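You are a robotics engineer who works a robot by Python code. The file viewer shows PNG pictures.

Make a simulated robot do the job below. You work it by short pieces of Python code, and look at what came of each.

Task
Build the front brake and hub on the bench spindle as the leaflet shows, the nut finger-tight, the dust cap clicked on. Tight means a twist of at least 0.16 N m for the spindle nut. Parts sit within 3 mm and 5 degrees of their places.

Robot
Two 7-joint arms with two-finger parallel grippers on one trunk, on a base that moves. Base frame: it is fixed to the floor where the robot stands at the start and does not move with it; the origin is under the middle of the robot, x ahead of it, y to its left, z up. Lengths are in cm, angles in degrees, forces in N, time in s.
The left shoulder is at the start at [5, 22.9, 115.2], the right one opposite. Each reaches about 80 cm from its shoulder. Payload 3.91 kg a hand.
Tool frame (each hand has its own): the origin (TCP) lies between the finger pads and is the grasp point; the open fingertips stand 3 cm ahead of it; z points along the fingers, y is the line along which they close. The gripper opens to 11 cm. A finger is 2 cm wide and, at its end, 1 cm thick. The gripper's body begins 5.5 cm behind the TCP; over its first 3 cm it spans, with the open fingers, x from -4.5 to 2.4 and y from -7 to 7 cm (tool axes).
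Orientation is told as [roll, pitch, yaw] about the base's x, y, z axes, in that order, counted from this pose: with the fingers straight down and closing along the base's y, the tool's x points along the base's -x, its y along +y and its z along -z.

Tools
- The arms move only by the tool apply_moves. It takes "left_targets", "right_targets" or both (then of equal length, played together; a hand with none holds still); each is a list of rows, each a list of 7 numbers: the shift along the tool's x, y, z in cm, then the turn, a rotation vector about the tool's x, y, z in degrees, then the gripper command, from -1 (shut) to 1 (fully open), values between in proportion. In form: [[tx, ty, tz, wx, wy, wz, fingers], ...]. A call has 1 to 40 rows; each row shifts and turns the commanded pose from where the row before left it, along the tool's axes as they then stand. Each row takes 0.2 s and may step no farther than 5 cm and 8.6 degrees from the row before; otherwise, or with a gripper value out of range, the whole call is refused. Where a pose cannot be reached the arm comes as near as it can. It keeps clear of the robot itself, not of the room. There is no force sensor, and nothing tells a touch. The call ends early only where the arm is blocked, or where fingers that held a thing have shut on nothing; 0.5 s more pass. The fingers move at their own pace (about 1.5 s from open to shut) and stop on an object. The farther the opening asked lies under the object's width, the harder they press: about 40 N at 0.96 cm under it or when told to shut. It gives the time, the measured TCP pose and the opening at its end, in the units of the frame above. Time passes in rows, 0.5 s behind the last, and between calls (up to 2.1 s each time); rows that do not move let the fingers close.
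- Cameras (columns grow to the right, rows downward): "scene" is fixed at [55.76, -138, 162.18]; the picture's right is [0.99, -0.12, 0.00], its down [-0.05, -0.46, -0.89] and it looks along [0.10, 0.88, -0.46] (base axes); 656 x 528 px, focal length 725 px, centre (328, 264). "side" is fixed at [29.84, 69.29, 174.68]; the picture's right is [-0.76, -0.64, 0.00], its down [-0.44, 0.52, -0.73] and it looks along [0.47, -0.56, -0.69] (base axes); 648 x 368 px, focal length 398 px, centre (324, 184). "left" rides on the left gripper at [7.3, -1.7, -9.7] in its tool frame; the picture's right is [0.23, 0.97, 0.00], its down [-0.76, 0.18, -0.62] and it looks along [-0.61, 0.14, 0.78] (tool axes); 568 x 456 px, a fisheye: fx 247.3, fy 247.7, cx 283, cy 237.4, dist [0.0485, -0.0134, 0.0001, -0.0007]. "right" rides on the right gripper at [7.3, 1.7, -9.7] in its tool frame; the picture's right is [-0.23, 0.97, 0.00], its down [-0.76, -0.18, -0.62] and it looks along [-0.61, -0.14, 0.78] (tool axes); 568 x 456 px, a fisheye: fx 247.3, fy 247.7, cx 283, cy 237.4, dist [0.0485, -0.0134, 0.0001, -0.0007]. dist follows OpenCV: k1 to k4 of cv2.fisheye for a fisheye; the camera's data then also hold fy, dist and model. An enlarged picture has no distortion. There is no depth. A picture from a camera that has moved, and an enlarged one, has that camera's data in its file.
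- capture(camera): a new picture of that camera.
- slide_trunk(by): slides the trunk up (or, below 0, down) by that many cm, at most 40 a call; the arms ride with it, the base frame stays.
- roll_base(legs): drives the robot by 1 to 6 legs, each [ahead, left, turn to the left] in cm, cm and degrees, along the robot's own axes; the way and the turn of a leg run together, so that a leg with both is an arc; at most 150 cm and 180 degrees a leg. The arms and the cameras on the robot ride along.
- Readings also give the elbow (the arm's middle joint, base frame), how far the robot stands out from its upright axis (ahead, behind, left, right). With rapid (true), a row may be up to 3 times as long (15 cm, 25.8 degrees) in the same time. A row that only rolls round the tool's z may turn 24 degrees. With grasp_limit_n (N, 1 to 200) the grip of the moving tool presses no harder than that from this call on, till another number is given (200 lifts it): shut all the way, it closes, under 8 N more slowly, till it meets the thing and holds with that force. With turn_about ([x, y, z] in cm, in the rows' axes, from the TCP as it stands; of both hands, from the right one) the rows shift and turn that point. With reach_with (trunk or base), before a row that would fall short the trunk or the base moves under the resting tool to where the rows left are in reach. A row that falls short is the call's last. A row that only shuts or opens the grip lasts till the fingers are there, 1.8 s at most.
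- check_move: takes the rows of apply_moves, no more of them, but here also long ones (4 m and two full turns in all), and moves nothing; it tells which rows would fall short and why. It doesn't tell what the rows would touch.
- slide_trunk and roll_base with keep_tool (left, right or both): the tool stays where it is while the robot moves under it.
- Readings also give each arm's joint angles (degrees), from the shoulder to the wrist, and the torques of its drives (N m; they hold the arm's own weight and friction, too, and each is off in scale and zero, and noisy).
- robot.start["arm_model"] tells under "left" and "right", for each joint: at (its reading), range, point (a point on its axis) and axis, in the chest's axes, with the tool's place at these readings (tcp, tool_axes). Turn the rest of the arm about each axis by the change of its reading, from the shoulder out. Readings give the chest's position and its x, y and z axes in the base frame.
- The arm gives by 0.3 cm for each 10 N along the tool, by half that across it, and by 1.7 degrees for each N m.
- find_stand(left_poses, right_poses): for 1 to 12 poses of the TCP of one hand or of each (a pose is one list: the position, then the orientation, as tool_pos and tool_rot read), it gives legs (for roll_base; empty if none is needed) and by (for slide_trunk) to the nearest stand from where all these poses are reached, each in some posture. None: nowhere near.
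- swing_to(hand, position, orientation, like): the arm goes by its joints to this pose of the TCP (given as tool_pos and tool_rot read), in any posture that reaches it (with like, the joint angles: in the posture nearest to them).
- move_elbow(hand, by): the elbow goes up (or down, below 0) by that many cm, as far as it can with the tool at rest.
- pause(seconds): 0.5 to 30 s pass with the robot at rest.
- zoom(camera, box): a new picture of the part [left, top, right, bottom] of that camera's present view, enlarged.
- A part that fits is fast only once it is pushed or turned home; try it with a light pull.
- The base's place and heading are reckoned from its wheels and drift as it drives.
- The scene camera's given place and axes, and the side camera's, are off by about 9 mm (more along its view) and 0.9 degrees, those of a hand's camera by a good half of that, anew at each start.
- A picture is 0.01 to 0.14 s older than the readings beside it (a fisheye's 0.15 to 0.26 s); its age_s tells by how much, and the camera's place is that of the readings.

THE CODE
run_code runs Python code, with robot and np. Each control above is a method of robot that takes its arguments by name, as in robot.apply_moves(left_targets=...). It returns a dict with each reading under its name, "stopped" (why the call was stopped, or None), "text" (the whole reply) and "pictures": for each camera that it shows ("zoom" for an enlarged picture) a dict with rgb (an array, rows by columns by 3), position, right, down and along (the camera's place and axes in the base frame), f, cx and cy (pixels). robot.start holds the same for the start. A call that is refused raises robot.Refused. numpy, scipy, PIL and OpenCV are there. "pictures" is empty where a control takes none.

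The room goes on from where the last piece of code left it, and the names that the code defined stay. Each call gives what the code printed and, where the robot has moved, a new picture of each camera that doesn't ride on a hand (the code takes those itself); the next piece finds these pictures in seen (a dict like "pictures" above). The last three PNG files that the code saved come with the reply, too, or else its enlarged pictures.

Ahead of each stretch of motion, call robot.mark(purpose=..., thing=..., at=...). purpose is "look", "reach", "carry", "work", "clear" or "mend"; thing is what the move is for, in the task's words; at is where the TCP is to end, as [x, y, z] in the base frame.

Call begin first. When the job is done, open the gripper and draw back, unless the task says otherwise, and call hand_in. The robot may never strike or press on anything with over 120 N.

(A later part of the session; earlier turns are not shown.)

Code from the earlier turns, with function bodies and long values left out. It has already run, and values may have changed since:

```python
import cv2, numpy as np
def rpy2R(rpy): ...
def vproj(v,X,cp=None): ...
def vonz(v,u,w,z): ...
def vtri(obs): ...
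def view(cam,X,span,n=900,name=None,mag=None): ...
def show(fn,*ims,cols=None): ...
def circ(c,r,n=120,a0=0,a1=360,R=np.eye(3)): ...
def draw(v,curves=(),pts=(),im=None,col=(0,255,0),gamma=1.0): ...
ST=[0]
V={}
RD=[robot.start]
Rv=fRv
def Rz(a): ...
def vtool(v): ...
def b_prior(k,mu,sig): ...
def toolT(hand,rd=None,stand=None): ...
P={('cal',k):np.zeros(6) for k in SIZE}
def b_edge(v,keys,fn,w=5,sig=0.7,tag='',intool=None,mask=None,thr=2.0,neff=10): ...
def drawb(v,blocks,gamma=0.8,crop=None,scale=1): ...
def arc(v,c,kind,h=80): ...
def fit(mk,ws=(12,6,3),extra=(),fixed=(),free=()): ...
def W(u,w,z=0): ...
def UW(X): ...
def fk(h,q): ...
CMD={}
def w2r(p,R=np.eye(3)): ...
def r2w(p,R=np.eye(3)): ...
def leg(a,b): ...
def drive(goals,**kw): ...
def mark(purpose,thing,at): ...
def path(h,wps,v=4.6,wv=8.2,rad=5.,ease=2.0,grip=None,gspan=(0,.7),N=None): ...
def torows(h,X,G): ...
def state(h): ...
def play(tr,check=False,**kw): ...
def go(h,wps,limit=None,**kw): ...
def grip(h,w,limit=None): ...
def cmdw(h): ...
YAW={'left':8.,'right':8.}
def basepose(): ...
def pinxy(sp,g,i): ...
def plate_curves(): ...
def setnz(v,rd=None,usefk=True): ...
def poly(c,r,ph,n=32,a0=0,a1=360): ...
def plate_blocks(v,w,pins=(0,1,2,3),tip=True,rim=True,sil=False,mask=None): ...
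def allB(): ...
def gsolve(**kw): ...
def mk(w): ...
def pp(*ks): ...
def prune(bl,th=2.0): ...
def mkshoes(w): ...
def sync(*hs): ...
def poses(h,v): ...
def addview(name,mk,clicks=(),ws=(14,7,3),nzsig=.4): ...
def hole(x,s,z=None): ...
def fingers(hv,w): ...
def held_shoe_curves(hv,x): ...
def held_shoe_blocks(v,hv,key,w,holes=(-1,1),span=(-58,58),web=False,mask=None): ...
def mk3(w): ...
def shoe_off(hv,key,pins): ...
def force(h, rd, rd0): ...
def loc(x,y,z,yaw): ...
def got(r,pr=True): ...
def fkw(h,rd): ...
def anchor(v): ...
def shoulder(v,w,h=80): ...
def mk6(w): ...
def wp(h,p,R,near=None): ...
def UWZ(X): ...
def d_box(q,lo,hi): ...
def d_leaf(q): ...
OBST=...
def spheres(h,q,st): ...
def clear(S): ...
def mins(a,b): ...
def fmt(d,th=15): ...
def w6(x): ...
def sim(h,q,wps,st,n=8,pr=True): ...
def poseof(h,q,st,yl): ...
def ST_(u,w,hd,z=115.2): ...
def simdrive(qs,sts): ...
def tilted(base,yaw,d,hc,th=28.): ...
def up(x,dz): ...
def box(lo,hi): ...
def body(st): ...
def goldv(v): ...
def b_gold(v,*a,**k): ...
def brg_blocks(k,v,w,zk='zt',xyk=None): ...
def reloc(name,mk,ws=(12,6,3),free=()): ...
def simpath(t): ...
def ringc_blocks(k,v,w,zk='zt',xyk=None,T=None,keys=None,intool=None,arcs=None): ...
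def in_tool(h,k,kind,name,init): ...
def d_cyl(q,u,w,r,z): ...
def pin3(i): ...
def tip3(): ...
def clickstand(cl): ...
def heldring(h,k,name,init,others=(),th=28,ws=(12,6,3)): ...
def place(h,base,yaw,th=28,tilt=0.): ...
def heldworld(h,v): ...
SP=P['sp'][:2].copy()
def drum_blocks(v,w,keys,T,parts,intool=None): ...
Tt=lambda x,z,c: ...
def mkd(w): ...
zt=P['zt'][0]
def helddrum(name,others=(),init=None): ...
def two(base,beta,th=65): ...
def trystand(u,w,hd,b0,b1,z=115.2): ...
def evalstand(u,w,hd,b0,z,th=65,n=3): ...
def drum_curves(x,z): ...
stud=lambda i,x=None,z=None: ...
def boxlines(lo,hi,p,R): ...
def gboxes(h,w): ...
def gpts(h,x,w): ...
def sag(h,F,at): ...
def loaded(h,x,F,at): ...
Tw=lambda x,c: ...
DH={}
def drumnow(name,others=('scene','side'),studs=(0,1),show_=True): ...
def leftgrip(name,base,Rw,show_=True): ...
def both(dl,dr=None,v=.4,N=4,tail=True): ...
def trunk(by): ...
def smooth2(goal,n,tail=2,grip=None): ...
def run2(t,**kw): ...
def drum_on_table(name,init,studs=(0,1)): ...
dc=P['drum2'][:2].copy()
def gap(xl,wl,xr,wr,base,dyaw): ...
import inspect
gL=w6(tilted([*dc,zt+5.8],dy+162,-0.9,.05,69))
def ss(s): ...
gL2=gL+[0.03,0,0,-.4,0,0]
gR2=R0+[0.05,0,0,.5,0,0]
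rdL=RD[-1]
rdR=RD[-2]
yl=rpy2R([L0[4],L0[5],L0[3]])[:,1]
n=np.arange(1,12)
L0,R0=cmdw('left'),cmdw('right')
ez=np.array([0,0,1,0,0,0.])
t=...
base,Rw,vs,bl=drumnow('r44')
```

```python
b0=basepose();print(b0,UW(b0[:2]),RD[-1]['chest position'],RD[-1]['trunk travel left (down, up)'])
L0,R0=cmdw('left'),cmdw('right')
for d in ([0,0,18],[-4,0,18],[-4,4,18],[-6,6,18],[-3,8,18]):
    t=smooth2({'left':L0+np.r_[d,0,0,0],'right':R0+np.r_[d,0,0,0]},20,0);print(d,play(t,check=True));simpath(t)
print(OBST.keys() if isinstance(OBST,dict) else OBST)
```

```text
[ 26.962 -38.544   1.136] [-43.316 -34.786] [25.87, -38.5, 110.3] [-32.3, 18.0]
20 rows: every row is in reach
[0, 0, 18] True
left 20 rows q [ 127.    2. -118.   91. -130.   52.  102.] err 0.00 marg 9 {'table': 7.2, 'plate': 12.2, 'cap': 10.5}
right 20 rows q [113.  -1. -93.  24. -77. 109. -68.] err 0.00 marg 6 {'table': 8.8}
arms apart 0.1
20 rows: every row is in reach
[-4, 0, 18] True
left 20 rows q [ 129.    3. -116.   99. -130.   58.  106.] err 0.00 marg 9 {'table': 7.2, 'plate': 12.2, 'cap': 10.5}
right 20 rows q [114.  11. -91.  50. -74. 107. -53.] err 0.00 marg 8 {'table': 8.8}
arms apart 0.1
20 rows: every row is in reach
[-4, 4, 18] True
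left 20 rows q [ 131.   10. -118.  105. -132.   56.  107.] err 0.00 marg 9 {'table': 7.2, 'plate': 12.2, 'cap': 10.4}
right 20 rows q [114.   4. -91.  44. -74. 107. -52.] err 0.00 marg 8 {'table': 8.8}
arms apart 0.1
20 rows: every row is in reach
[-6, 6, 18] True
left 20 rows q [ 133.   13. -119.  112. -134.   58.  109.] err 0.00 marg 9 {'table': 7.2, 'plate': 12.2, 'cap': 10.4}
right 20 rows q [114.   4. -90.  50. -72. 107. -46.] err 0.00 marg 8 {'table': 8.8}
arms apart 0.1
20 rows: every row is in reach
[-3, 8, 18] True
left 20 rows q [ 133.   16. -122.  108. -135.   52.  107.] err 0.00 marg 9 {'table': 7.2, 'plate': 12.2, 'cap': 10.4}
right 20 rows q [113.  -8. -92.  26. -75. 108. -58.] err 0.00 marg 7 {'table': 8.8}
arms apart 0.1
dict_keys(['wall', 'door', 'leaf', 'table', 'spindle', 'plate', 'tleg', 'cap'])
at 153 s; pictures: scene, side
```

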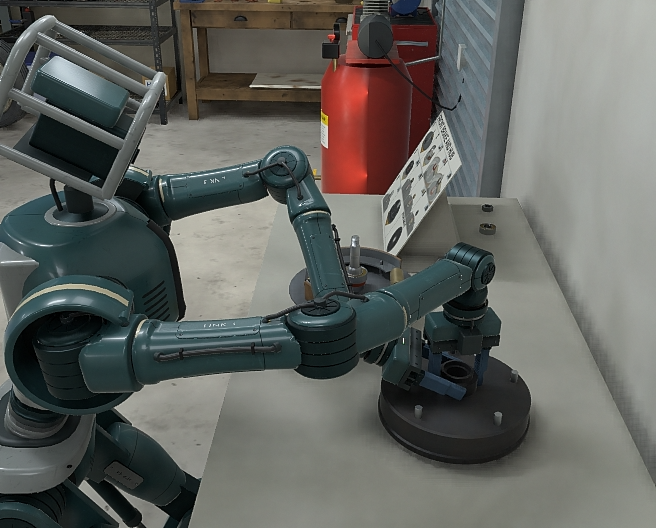

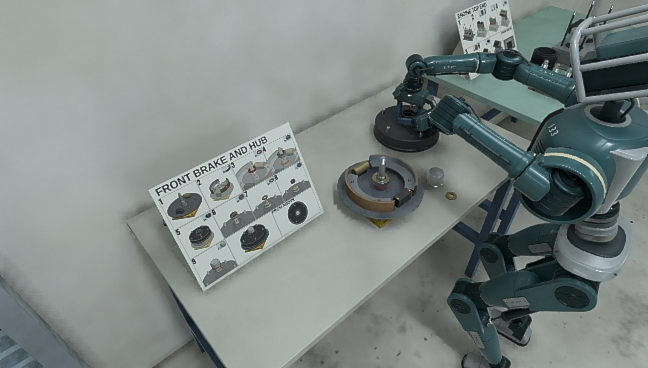

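```python
def drive_loaded(goals):
    # keep the commanded poses in the base's frame
    def B(rd): x,y,h=rd['robot x, y, heading'];return np.array([x,y,0.]),Rz(h)
    p0,R0_=B(RD[-1]);old={h:(R0_.T@(CMD[h][0]-p0),R0_.T@CMD[h][1]) for h in CMD};h0=RD[-1]['robot x, y, heading'][2]
    r=drive(goals);p1,R1=B(RD[-1])
    for h in CMD: CMD[h]=(p1+R1@old[h][0],R1@old[h][1]);YAW[h]+=RD[-1]['robot x, y, heading'][2]-h0;state(h)
    print('F',force('left',RD[-1],rdL),force('right',RD[-1],rdR),[rd['time'] for rd in RD[-2:]],basepose());return r
b0=basepose();d=W(0,8,0)-W(0,0,0)
goal=np.r_[b0[:2]+d[:2],b0[2]]
mark('carry','drum',toolT('right')[0]+d)
r=drive_loaded([goal])
print(RD[-1]['text'][-400:])
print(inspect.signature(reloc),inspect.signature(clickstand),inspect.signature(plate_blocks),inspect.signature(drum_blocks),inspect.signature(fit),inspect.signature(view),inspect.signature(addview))
def heldonly(name):
    p,R=toolT('right');a=view('right',p+R@[3,2,2],30,1000,name=name);setnz(a);b=view('right',p+R@[0,0,.5],9,700,name=name+'b')
    key=('held',name);init=DH['last'];P[key]=init.copy();Rl=DH['Rl'];T=lambda x,c:x[:3]+c@(Rl@Rv(x[3:])).T
    mk1=lambda w:drum_blocks(a,w,[key],T,[0,1],a)+drum_blocks(b,w,[key],T,[('dbore','far',110),('dlip','far',70)],a)
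    bl,_=fit(mk1,ws=(24,12,6,3),fixed=[q for q in P if q!=key],extra=[b_prior(key,init,[.5,.5,.5,2,2,2])])
    DH['last']=P[key].copy();print(name,'held',P[key],[int(q[3]['ok'].sum()) for q in bl]);return a,bl
a,bl=heldonly('r45');show('a.png',drawb(a,bl,gamma=.65))
```

```text
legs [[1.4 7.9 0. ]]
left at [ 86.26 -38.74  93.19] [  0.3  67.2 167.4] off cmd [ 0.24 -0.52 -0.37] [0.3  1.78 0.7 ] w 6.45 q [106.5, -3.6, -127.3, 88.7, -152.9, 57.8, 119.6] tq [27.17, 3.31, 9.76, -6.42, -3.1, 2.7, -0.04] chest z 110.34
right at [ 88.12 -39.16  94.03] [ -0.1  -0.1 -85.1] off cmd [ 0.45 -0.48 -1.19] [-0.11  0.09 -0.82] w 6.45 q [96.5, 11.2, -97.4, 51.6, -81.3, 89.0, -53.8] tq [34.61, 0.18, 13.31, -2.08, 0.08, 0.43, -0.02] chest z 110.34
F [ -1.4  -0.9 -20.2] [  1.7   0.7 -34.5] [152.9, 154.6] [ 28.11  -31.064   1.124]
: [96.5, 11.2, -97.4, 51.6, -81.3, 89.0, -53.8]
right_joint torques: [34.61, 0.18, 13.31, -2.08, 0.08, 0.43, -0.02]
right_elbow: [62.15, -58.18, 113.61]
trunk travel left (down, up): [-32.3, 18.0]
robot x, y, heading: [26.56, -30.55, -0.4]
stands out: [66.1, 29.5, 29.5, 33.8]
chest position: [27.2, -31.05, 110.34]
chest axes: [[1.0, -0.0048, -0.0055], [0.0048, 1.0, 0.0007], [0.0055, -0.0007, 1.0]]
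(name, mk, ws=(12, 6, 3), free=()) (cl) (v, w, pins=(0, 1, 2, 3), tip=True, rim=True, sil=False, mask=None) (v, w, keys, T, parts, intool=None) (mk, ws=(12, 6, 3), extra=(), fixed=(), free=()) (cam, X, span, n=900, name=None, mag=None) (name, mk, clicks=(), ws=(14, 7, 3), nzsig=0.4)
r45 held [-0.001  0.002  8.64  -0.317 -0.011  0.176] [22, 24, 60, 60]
at 155 s; pictures: scene, side, a.png
```

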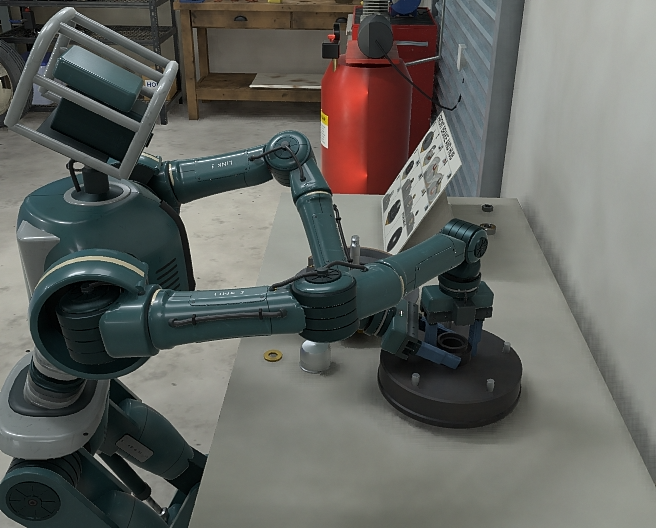

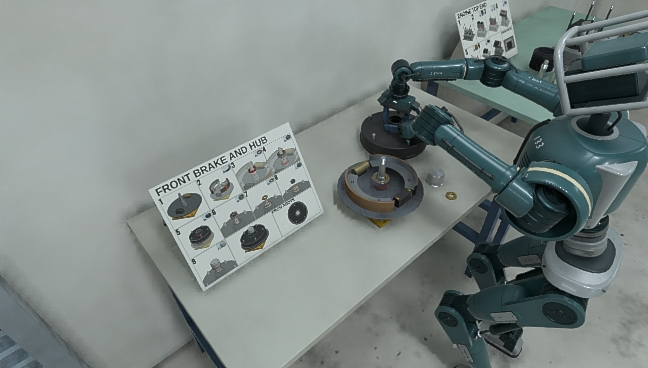

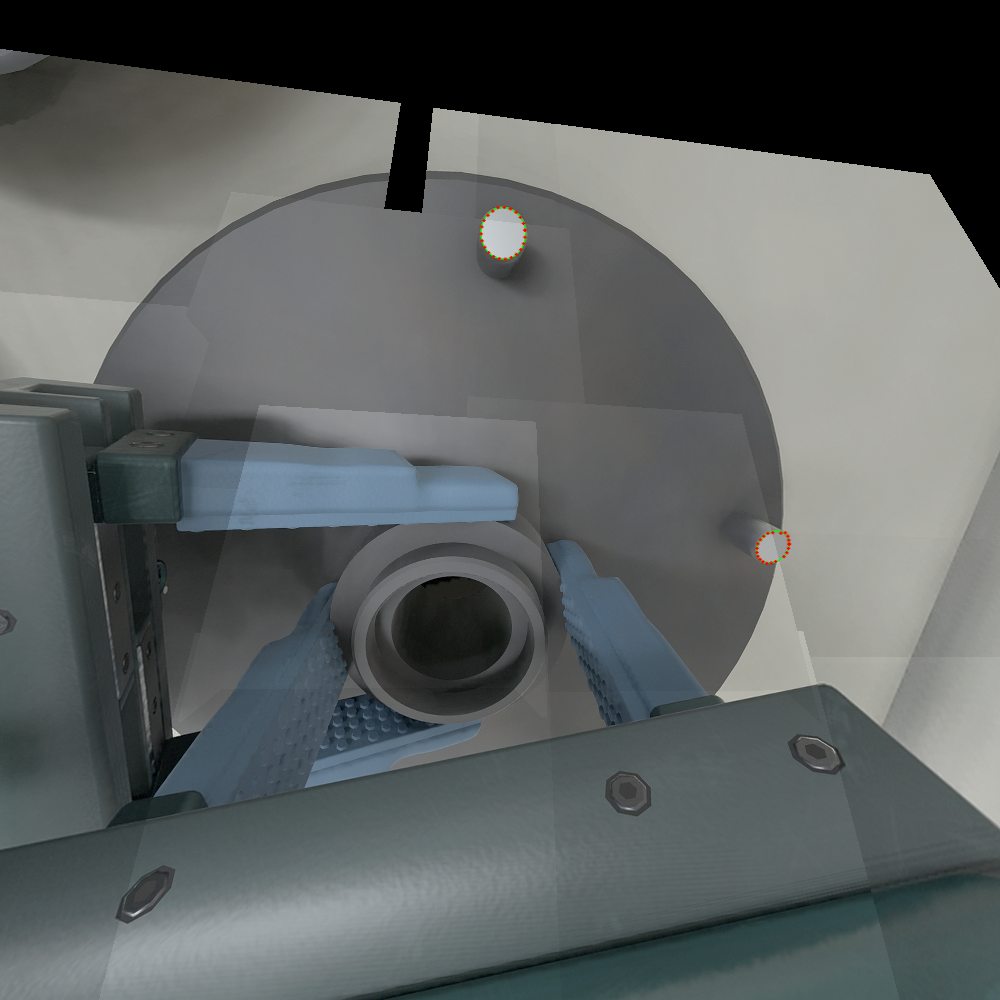

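```python
n=np.arange(1,13)
L0,R0=cmdw('left'),cmdw('right');D=np.array([-4.3,0,17.5,0,0,0]);f=.18
mark('carry','drum',toolT('right')[0]+D[:3])
s=ss((n-1)/10)*f
t={'left':(L0+np.outer(.2*ss(n/4),ez)+np.outer(s,D),np.zeros(len(n))),'right':(R0-np.outer(.4*ss(n/4),ez)+np.outer(s,D),np.zeros(len(n)))}
run2(t)
a,bl=heldonly('r46')
print('R-L z',toolT('right')[0][2]-toolT('left')[0][2])
```

```text
12 rows: every row is in reach
left at [ 85.58 -38.83  95.98] [  0.1  66.5 167.3] off cmd [ 0.33 -0.61 -0.93] [0.53 2.44 0.79] w 6.45 q [110.1, -2.1, -124.9, 91.5, -148.5, 58.2, 116.5] tq [32.76, 3.81, 13.55, -8.8, -4.18, 3.11, 0.01] chest z 110.34
right at [ 87.35 -39.1   96.84] [ -0.8   0.3 -85. ] off cmd [ 0.46 -0.42 -1.13] [ 0.22  0.82 -0.71] w 6.45 q [98.9, 11.9, -96.2, 52.9, -80.0, 92.0, -53.1] tq [29.18, 1.81, 10.47, -2.31, -0.69, -0.09, -0.05] chest z 110.34
F [  0.3  -0.6 -30.7] [ -3.1   2.1 -23.5] 157.1
r46 held [ 0.002  0.006  8.644 -0.265 -0.047  0.161] [23, 24, 58, 60]
R-L z 0.8599999999999994
at 157 s; pictures: scene, side, 1574_zoom.png, 1575_zoom.png, 1576_zoom.png
```

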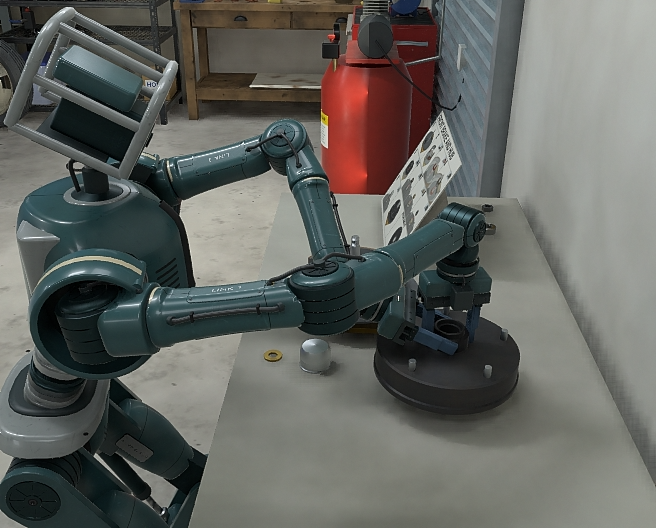

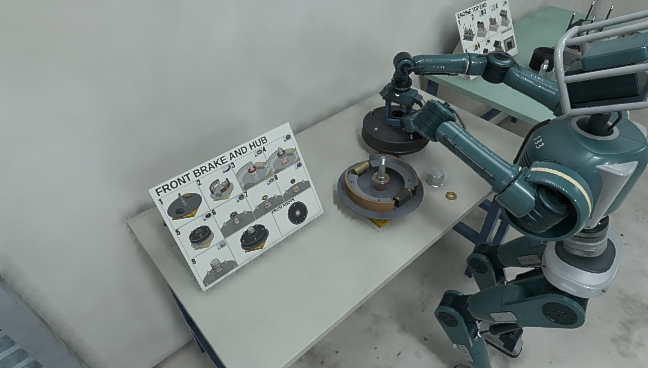

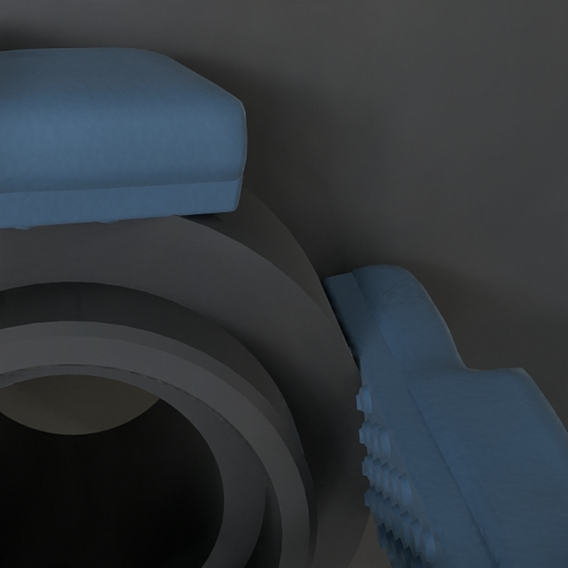

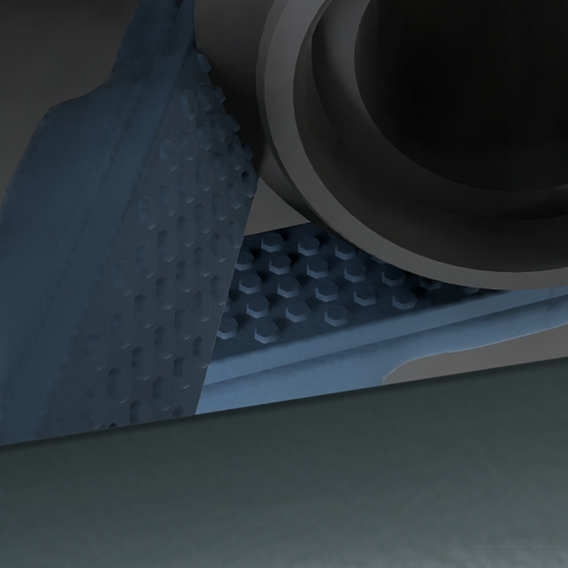

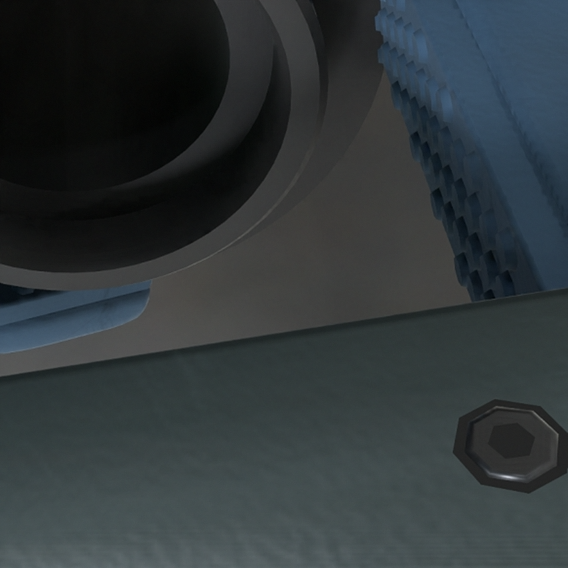

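```python
def trap(N,k=4,tail=1):
    v=np.minimum(1,np.minimum(np.arange(N)+.5,N-np.arange(N)-.5)/k);s=np.cumsum(v)/v.sum();return np.r_[s,[1]*tail]
L0,R0=cmdw('left'),cmdw('right');s=trap(26)
t={'left':(L0+np.outer(s,D*.83),np.zeros(len(s))),'right':(R0+np.outer(s,D*.83)+np.outer(ss(np.arange(1,len(s)+1)/4)*.1,ez),np.zeros(len(s)))}
run2(t)
a,bl=heldonly('r47')
print('R-L z',toolT('right')[0][2]-toolT('left')[0][2])
base,Rw,vs,bl=drumnow('r48')
```

```text
27 rows: every row is in reach
left at [ 82.35 -38.95 110.72] [  0.1  66.3 167.2] off cmd [ 0.67 -0.73 -0.71] [0.58 2.64 0.69] w 6.45 q [128.3, 3.0, -114.9, 97.9, -127.2, 58.7, 103.0] tq [30.25, 8.62, 13.07, -13.83, -5.34, 1.48, -0.03] chest z 110.3
right at [ 84.04 -39.27 111.35] [ -0.4   0.2 -85.1] off cmd [ 0.71 -0.59 -1.24] [ 0.16  0.42 -0.82] w 6.45 q [112.4, 11.8, -91.2, 52.5, -74.1, 105.9, -51.1] tq [27.49, -1.14, 11.1, -1.32, 1.0, 0.43, 0.08] chest z 110.3
F [-12.9   5.5 -29.3] [  4.8  -2.7 -22.7] 162.6
r47 held [-0.021  0.001  8.638 -0.507  0.013  0.161] [23, 24, 51, 60]
R-L z 0.6299999999999955
r48 held [ 0.009  0.019  8.656 -0.121 -0.162  0.214] [22, 24, 50, 60, 34, 60, 38, 55] nz [-0.1  -0.01 -0.06  0.01 -0.06 -0.  ]
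  base [  8.78 -28.33 102.68] tilt [ 0.21 -0.07] stud yaw 5.1
  boss centre in left tool [-0.43  0.05  1.97]
at 163 s; pictures: scene, side, a.png
```

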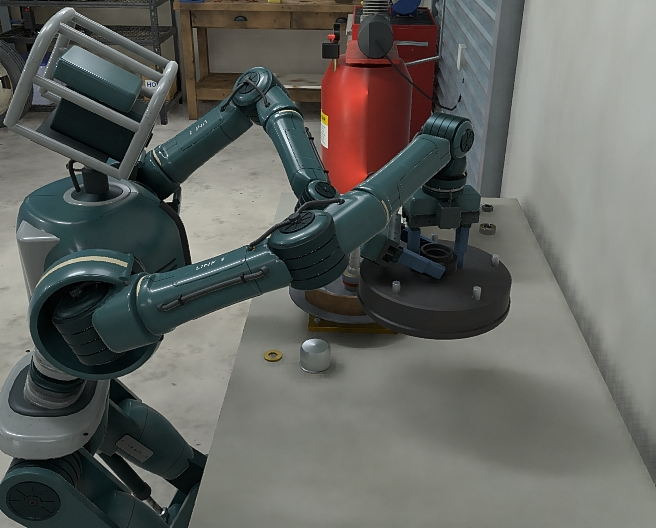

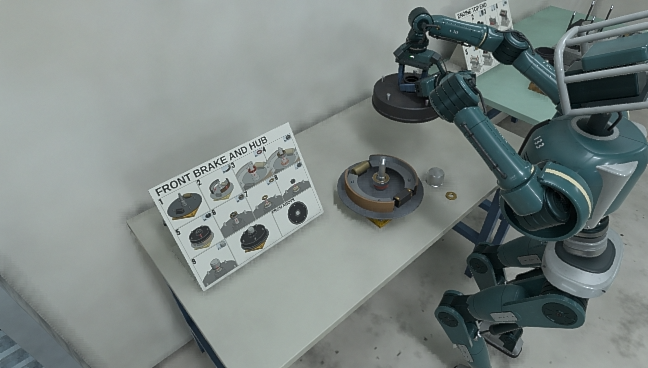

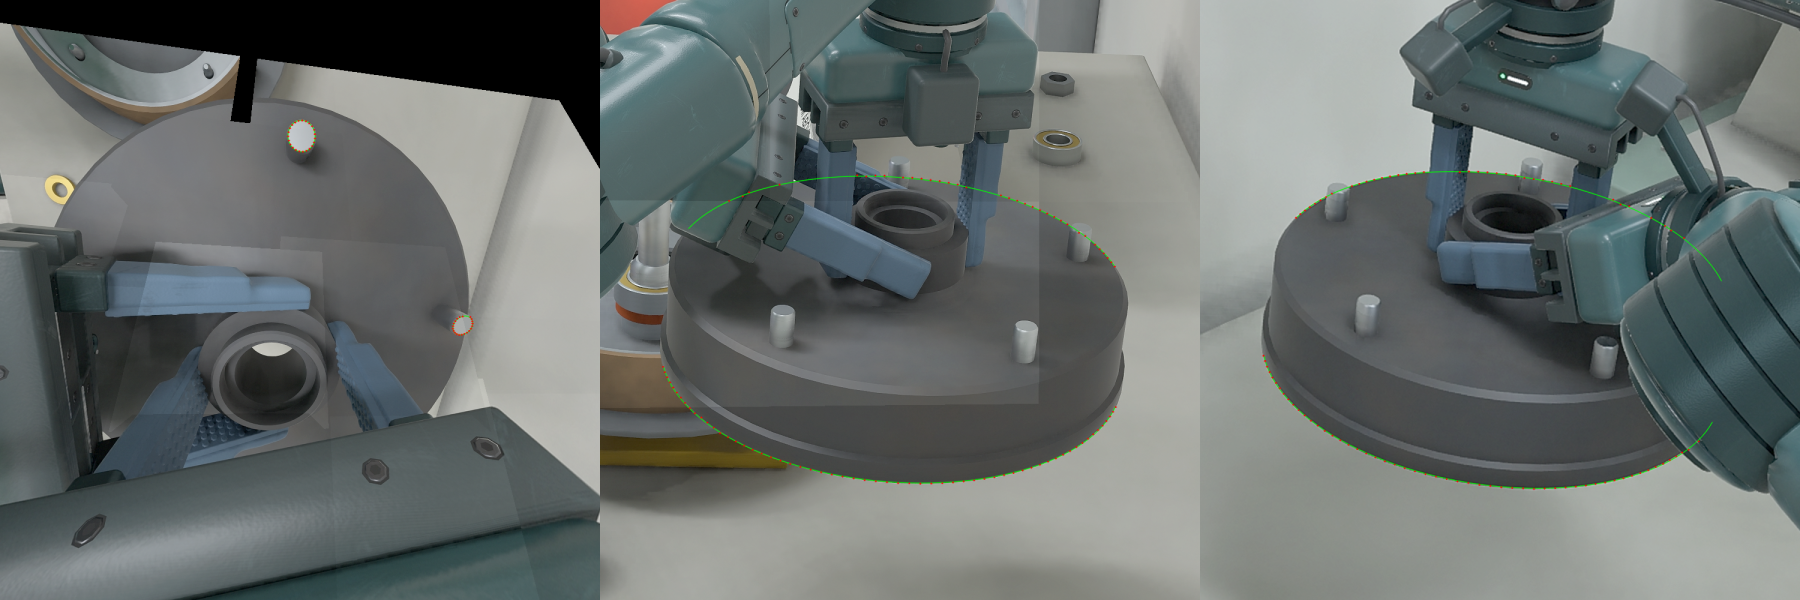

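```python
def gravreg(h,q):
    x,R,pts,ax=fk(h,q);g=np.array([0,0,-9.81]);cols=[]
    # point masses: elbow (links up to 3), wrist(5), mid-forearm, tool points
    for j,X in [(3,pts[3]),(4,pts[5]),(6,pts[6]),(7,x),(7,x+R[:,0]*5),(7,x+R[:,1]*5)]:
        c=np.array([ax[i]@np.cross((X-pts[i])/100,g) if i<j else 0 for i in range(7)]);cols.append(c)
    return np.c_[np.array(cols).T,np.eye(7)]
GM={}
for h in('left','right'):
    bad=set(range(50,56))|set(range(58,99))|({15,30,33,37,38,39,40,41,42,48,49,57} if h=='right' else {7,26})
    idx=[];last=None
    for i,r in enumerate(RD):
        if i in bad: continue
        q=np.array(r[h+'_joint angles'])
        if last is None or np.abs(q-last).max()>1: idx.append(i);last=q
    w=np.array([1,1,1,1,3,3,3.])
    A=np.vstack([gravreg(h,RD[i][h+'_joint angles'])*w[:,None] for i in idx]);y=np.concatenate([np.array(RD[i][h+'_joint torques'])*w for i in idx])
    m=np.linalg.solve(A.T@A+np.diag([.02]*6+[.5]*7),A.T@y);GM[h]=m;print(h,len(idx),m.round(2),((y-A@m).reshape(-1,7)/w).std(0).round(2))
def F(h,rd=None):
    rd=rd or RD[-1];return force(h,rd,{h+'_joint torques':gravreg(h,rd[h+'_joint angles'])@GM[h]})
for r in RD[-9:]: print(r['time'],F('left',r),F('right',r),(fkw('right',r)[0]-fkw('left',r)[0]).round(2),np.subtract(r['right_tool_pos'],r['left_tool_pos']).round(2))
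b0=basepose();rel=Rz(-b0[2])@np.r_[toolT('right')[0][:2]-b0[:2],0];print(rel,toolT('right')[0],base)
for dh in(-14,):
    g=np.r_[np.array(SP[:2])-(Rz(b0[2]+dh)@rel)[:2],b0[2]+dh];print(g,UW(g[:2]),leg(b0,g))
    simdrive({h:RD[-1][h+'_joint angles'] for h in CMD},[np.r_[b0,110.3],np.r_[g,110.3]])
```

```text
left 17 [-2.27 -0.93 -0.79 -0.44  0.03  0.11  0.59 -0.96 -0.57  1.06  0.09  0.1   0.02] [1.01 0.44 0.58 0.28 0.1  0.06 0.03]
right 19 [-1.94 -0.94 -0.71 -0.15 -0.07 -0.01 -0.1  -0.43 -0.28  0.36 -0.07  0.08 -0.05] [0.93 0.32 0.88 0.27 0.11 0.07 0.06]
127.9 [ 3.9 -1.  -2.9] [-0.9 -1.3  1.2] [ 1.7  -0.15  1.76] [ 1.8  -0.31  1.71]
144.5 [ 0.5 -0.1 -0.7] [ 0.2 -0.1 -0.7] [ 2.74 -0.65  0.2 ] [ 2.61 -0.48  0.2 ]
147.3 [ 0.7 -0.8 -1.1] [ 6.2  0.5 -0.6] [ 1.7  -0.25  0.79] [ 1.67 -0.48  0.87]
148.7 [-0.7 -2.8  0.2] [ 1.7  2.7 -0.6] [ 1.65 -0.44  0.82] [ 1.68 -0.5   0.78]
150.7 [  1.1  -1.5 -29.9] [ -0.    0.6 -16.7] [ 1.74 -0.44  0.84] [ 1.69 -0.28  0.9 ]
152.9 [ -1.2  -1.4 -26.5] [  2.3   0.3 -30.4] [ 1.7  -0.45  0.75] [ 1.67 -0.49  0.67]
154.6 [  0.3  -2.  -21.7] [  1.9   0.5 -35.2] [ 1.72 -0.39  0.78] [ 1.84 -0.47  0.84]
157.1 [  3.1  -2.  -32.7] [ -2.9   1.9 -24.3] [ 1.69 -0.53  0.77] [ 1.77 -0.31  0.86]
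162.6 [ -3.7   1.7 -32.7] [  5.3  -3.4 -25.2] [ 1.74 -0.44  0.71] [ 1.68 -0.36  0.63]
[55.776 -9.307  0.   ] [ 84.037 -39.27  111.35 ] [ 83.896 -39.164 102.676]
[ 22.811  10.68  -12.881] [-54.981  13.216] [-9.551336610236849, 41.076413398002494, -14.0]
   leg [-10.  41. -14.] {'table': 10.5, 'spindle': 8.0, 'plate': 13.6}
at 163 s; pictures: none, as the robot has not moved
```

```python
mark('carry','drum',[*SP[:2],111.4])
r=drive_loaded([g]);print(F('left'),F('right'))
a,bl=heldonly('r49')
p,R=toolT('right');x=DH['last'];base=p+R@x[:3];Rw=R@DH['Rl']@Rv(x[3:]);print(base,np.degrees(np.arctan2(Rw[1,0],Rw[0,0])))
vs=[view(c,p-[0,0,8],40,900,name='r49'+c) for c in('scene','side')]
cur=drum_curves([*base[:2],np.degrees(np.arctan2(Rw[1,0],Rw[0,0]))],base[2])
show('a.png',*[draw(v,cur,[],gamma=.7) for v in vs])
```

```text
legs [[ -9.6  41.1 -14. ]]
left at [ 73.41  -8.75 110.73] [  0.1  66.2 154.2] off cmd [-0.04 -0.83 -0.7 ] [1.19 2.53 0.29] w 6.45 q [128.4, 3.1, -114.8, 97.9, -127.1, 58.7, 102.8] tq [29.85, 7.96, 13.23, -14.31, -5.5, 1.45, 0.01] chest z 110.22
right at [ 74.95  -9.55 111.43] [ -0.5   0.2 -98. ] off cmd [-0.   -0.83 -1.16] [ 0.26  0.47 -1.12] w 6.45 q [112.5, 11.7, -91.1, 52.5, -74.1, 106.0, -51.0] tq [27.04, -0.95, 10.81, -1.44, 1.0, 0.52, 0.06] chest z 110.22
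F [-12.7  10.1 -29. ] [  4.4  -3.4 -21.8] [162.6, 166.6] [ 22.235  10.825 -11.904]
[ -4.6   4.3 -32.3] [  4.8  -4.2 -24.3]
r49 held [ 0.037  0.015  8.65   0.089 -0.108  0.229] [24, 24, 47, 60]
[ 74.898  -9.479 102.781] -7.770482402743685
at 167 s; pictures: scene, side, a.png
```

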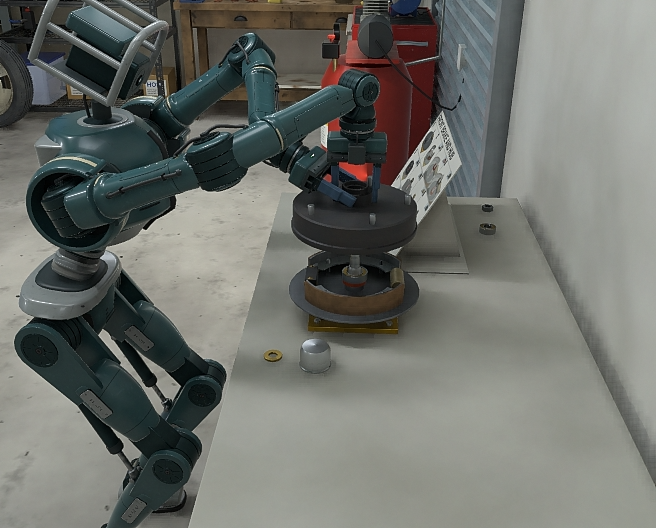

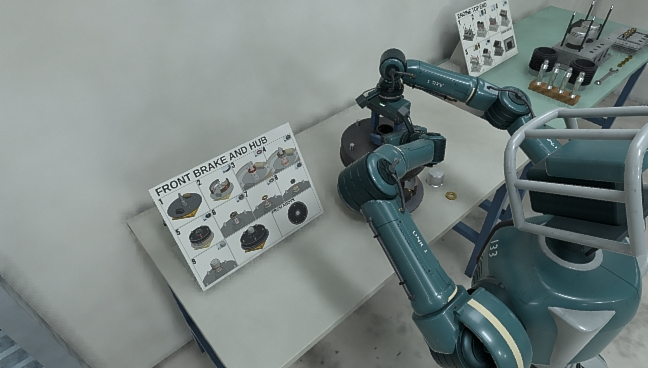

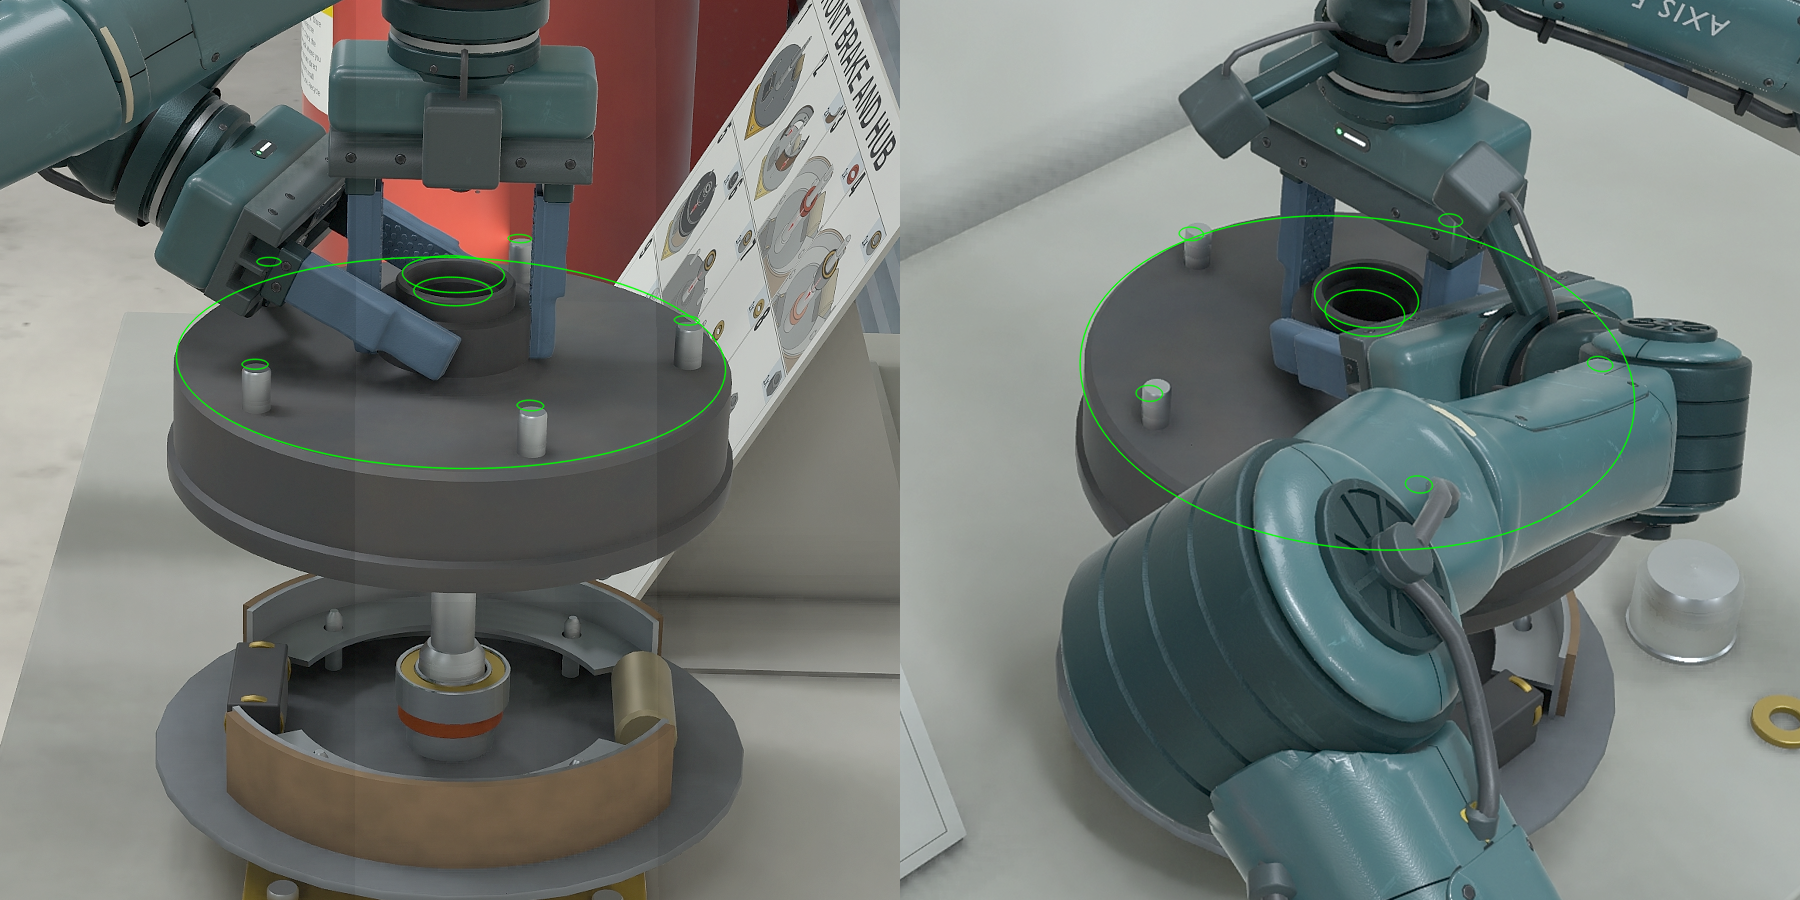

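```python
def drumworld(name,init,tilt,vs=None,sstuds=(0,3,4),dstuds=(0,1),free_tilt=.15):
    vs=vs or [view(c,np.r_[init[:3]]+[0,0,3],34,1100,name=name+c) for c in('scene','side')]
    key=('dw',name);x0=np.r_[init,tilt];P[key]=x0.copy()
    T=lambda x,c:x[:3]+c@(Rv([-x[5],x[4],0])@Rz(x[3])).T
    mk=lambda w:drum_blocks(vs[0],w,[key],T,[*sstuds,('dtop','far',75),('dfl','near',85)])+drum_blocks(vs[1],w,[key],T,[*dstuds,('dtop','far',80)])
    bl,sd=fit(mk,ws=(16,10,5,3),fixed=[q for q in P if q!=key],extra=[b_prior(key,x0,[2,2,.15,3,free_tilt,free_tilt])])
    x=P[key];print(name,'drum-spindle',(x[:2]-P['sp'][:2]).round(3),'z',x[2].round(2),'yaw',x[3].round(2),'tilt',x[4:].round(2),[int(q[3]['ok'].sum()) for q in bl])
    return x,vs,bl
def drumbyhand():
    p,R=toolT('right');x=DH['last'];Rw=R@DH['Rl']@Rv([-.12,0,.2]);return np.r_[p+R@[.015,0,x[2]],np.degrees(np.arctan2(Rw[1,0],Rw[0,0]))],Rw[:2,2]*57.3
init,tilt=drumbyhand();print(init,tilt,P['sp'],SP,ST,P[('st',ST[0])])
x,vs,bl=drumworld('d50',init+[0,-.5,0,0],tilt)
show('a.png',*[drawb(v,bl,gamma=.7,scale=.8) for v in vs])
```

```text
[ 74.88   -9.498 102.781  -7.799] [ 0.484 -0.149] [ 75.112 -10.829  -8.837] [ 75.108 -10.826] [7] [0.381 1.147 1.4  ]
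d50 drum-spindle [-0.243  0.824] z 102.78 yaw -7.77 tilt [ 0.34 -0.2 ] [23, 23, 23, 37, 29, 23, 22, 36]
at 167 s; pictures: a.png
```

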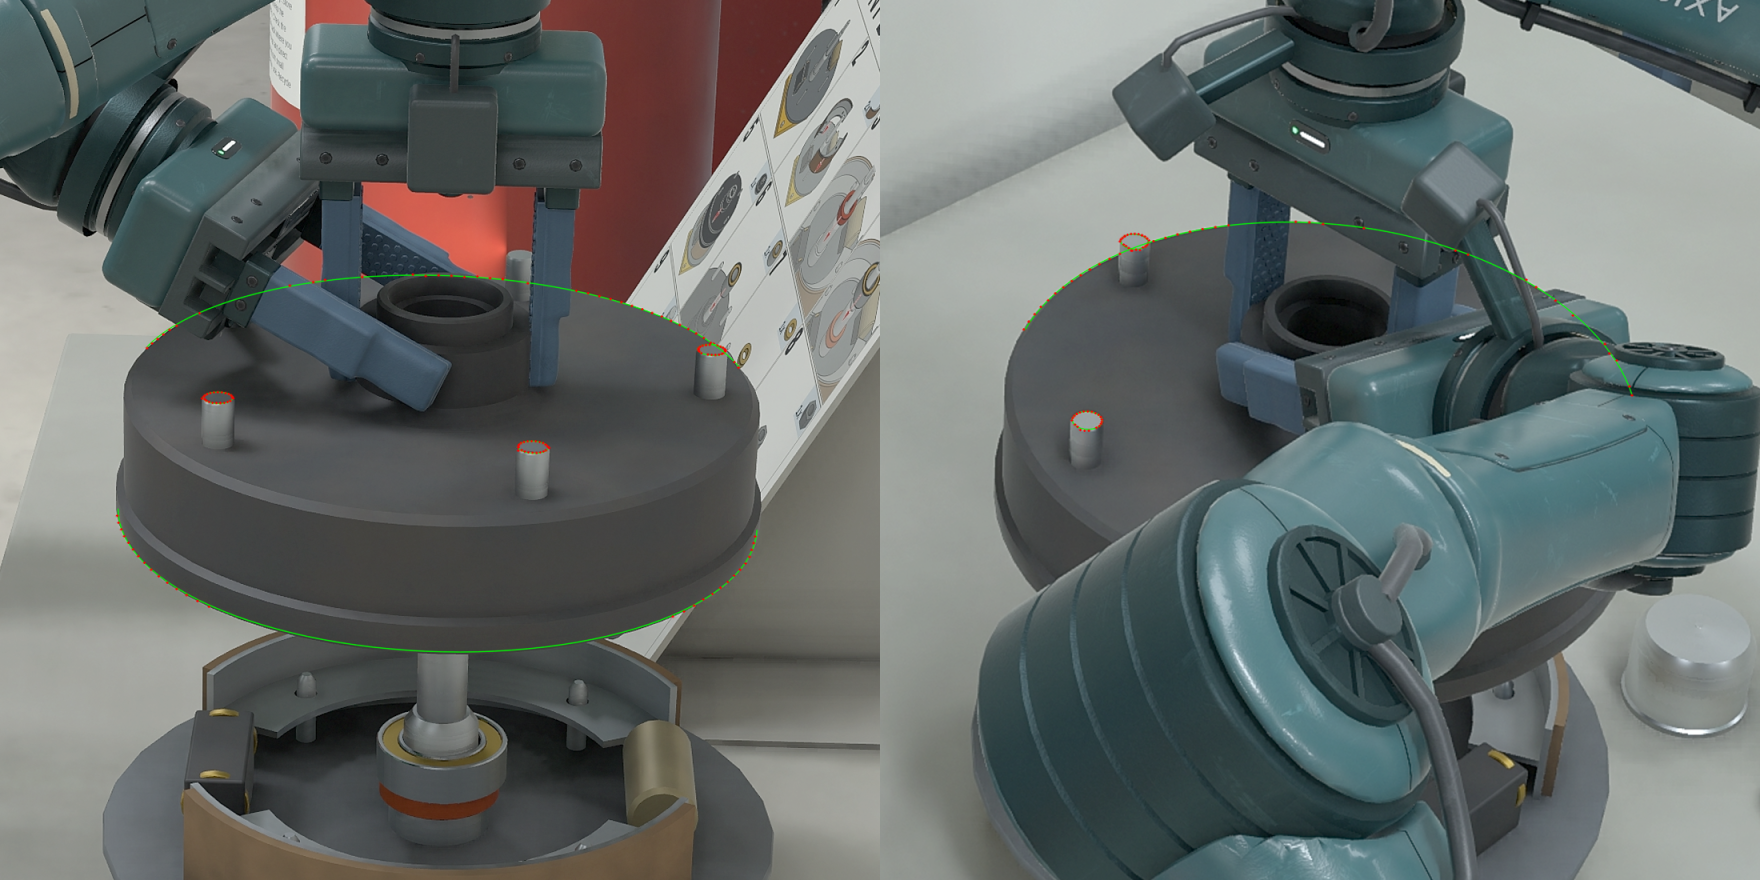

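```python
P[('st',ST[0])][:2]+=x[:2]-init[:2];print(drumbyhand())
L0,R0=cmdw('left'),cmdw('right');s=trap(17,4,2);n=np.arange(1,len(s)+1)
dxy=np.r_[P['sp'][:2]-x[:2]+[.05,-.03],0,0,0,0]
mv=np.outer(ss(n/6),dxy)+np.outer(s,-8.0*ez)
t={'left':(L0+mv,np.zeros(len(s))),'right':(R0+mv+np.outer(ss(n/4)*.12,ez),np.zeros(len(s)))}
mark('carry','drum',[*SP[:2],98.2])
run2(t);print(F('left'),F('right'))
a,bl0=heldonly('r51')
init,tilt=drumbyhand();print(init[:2]-P['sp'][:2],init,tilt)
x,vs,bl=drumworld('d51',init,tilt)
show('a.png',*[drawb(v,bl,gamma=.7,scale=.8) for v in vs]);show('b.png',drawb(V['r51b'],bl0,gamma=.6))
```

```text
(array([ 74.869, -10.005, 102.781,  -7.799]), array([ 0.484, -0.149]))
19 rows: every row is in reach
left at [ 73.5  -10.1  102.58] [  0.3  65.9 154.4] off cmd [-0.23 -0.82 -0.85] [1.25 2.84 0.31] w 6.45 q [119.5, -0.5, -119.3, 98.2, -138.1, 60.9, 112.0] tq [26.28, 4.29, 12.13, -6.81, -3.57, 2.01, -0.03] chest z 110.12
right at [ 75.17 -10.73 103.44] [ -0.7   0.3 -98.1] off cmd [-0.06 -0.64 -1.27] [ 0.39  0.65 -1.22] w 6.45 q [105.4, 16.7, -93.4, 62.2, -76.9, 98.0, -47.8] tq [30.8, 2.08, 13.39, -3.83, -0.96, -0.46, 0.02] chest z 110.12
F [  0.4   0.7 -21.9] [ -5.5   2.6 -29.1] 170.5
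[  5.6  -3.1 -25.1] [ -5.2   2.4 -30.8]
r51 held [ 0.05   0.008  8.66   0.233 -0.103  0.213] [20, 24, 50, 60]
[-0.034  0.179] [ 75.078 -10.651  94.781  -7.897] [ 0.667 -0.277]
d51 drum-spindle [-0.211  0.07 ] z 94.63 yaw -7.79 tilt [ 0.73 -0.31] [20, 23, 23, 43, 32, 23, 24, 35]
at 171 s; pictures: scene, side, a.png, b.png
```

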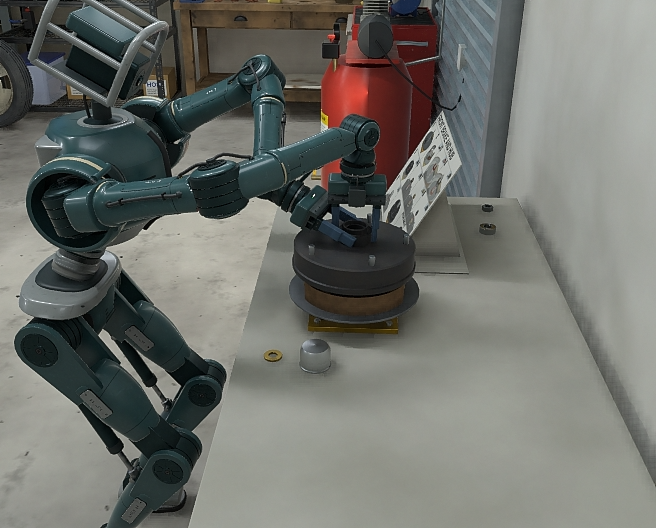

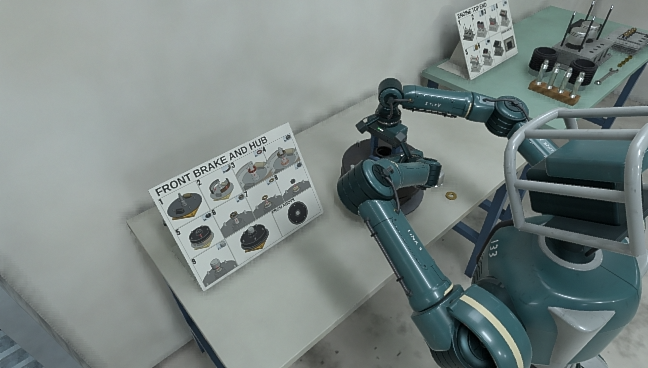

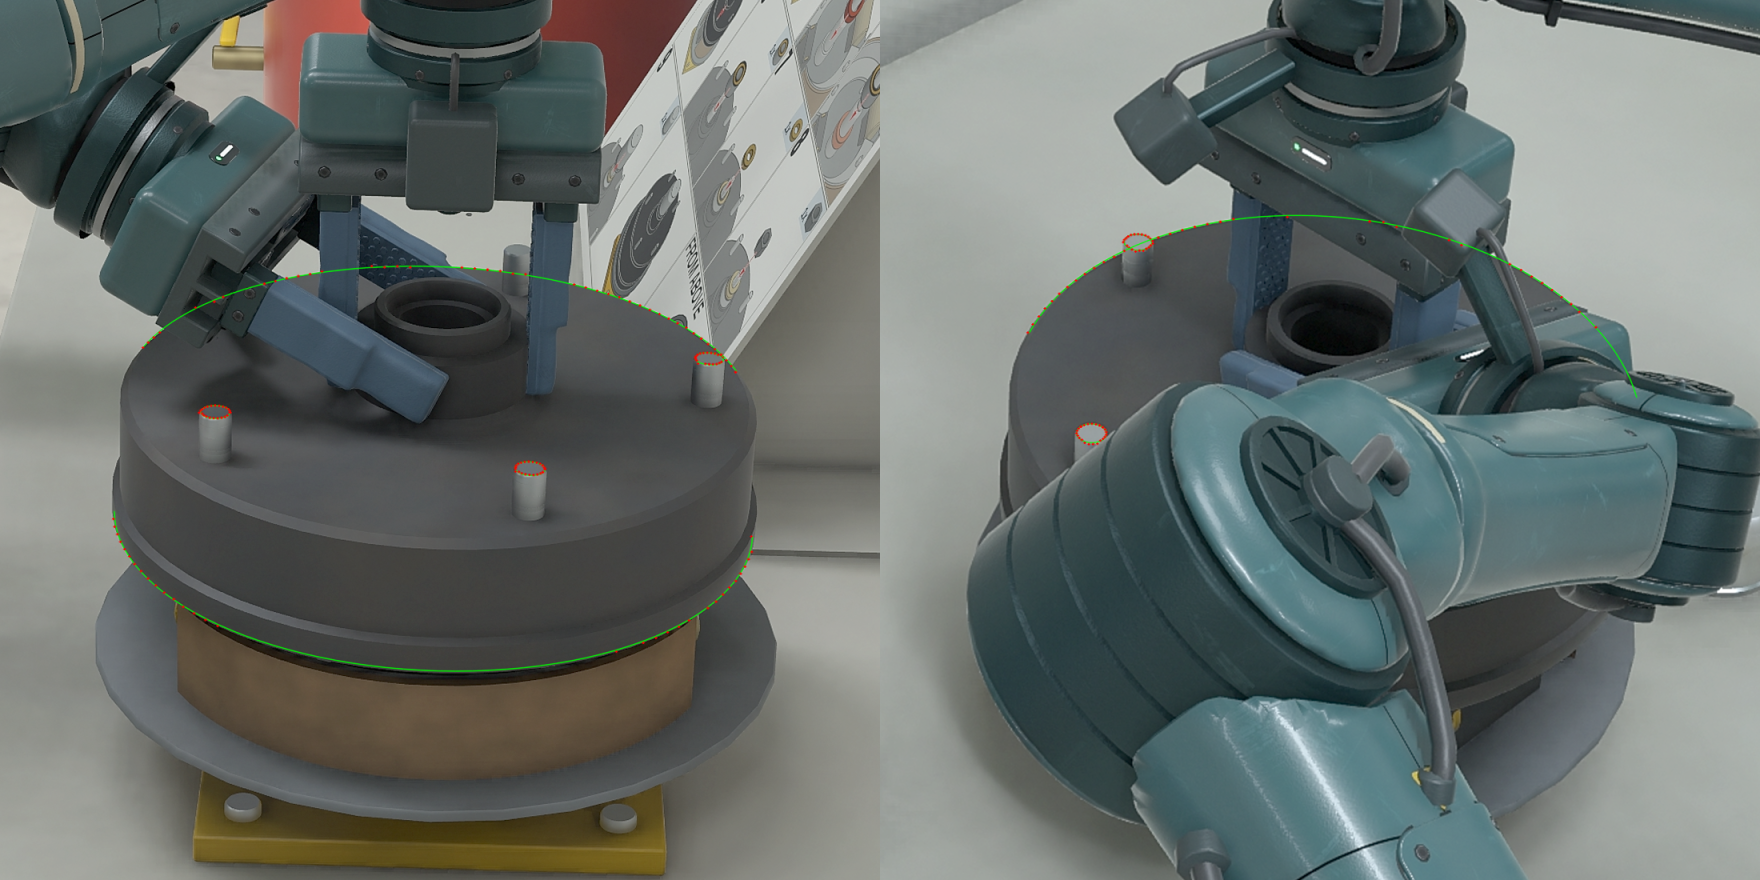

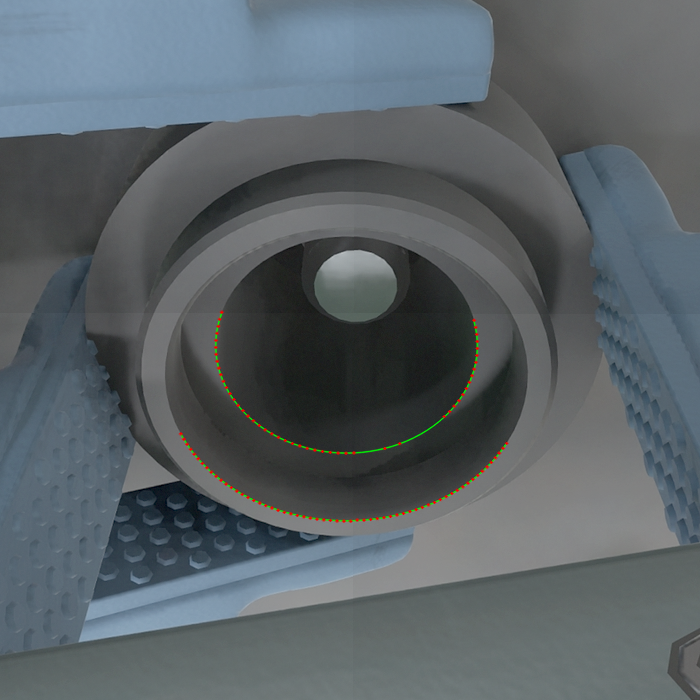

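```python
def tipcheck(name,uv,x):
    v=V[name+'b'];p,R=vtool(V[name]);h=P[('held',name)]
    bore=p+R@(h[:3]+DH['Rl']@Rv(h[3:])@[0,0,8.19]);dz=bore[2]-(x[2]+8.19)
    X=vonz(v,uv,101.13+dz);print('bore centre - tip',(bore-X)[:2].round(3),'fixed cams say',(x[:2]-P['sp'][:2]+np.radians(x[4:])*8.19).round(3),'dz',dz.round(2))
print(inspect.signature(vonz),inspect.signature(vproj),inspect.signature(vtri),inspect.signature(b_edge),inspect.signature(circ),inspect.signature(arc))
tipcheck('r51',(356,285.5),x)
print({k:np.round(P[k],2) for k in P if 'shoe' in str(k).lower() or 'brg' in str(k).lower() or str(k).startswith('d')})
```

```text
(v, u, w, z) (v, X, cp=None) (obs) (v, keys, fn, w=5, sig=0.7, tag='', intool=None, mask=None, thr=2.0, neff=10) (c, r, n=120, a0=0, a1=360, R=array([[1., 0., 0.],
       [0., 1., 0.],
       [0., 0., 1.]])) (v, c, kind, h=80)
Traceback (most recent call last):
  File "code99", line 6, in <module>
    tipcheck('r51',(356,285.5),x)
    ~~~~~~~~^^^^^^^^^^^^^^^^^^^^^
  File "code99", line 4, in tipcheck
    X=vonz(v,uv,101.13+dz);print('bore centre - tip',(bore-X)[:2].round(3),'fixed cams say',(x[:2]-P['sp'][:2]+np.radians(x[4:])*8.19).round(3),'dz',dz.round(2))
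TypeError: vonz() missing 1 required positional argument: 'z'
at 171 s; pictures: none, as the robot has not moved
```

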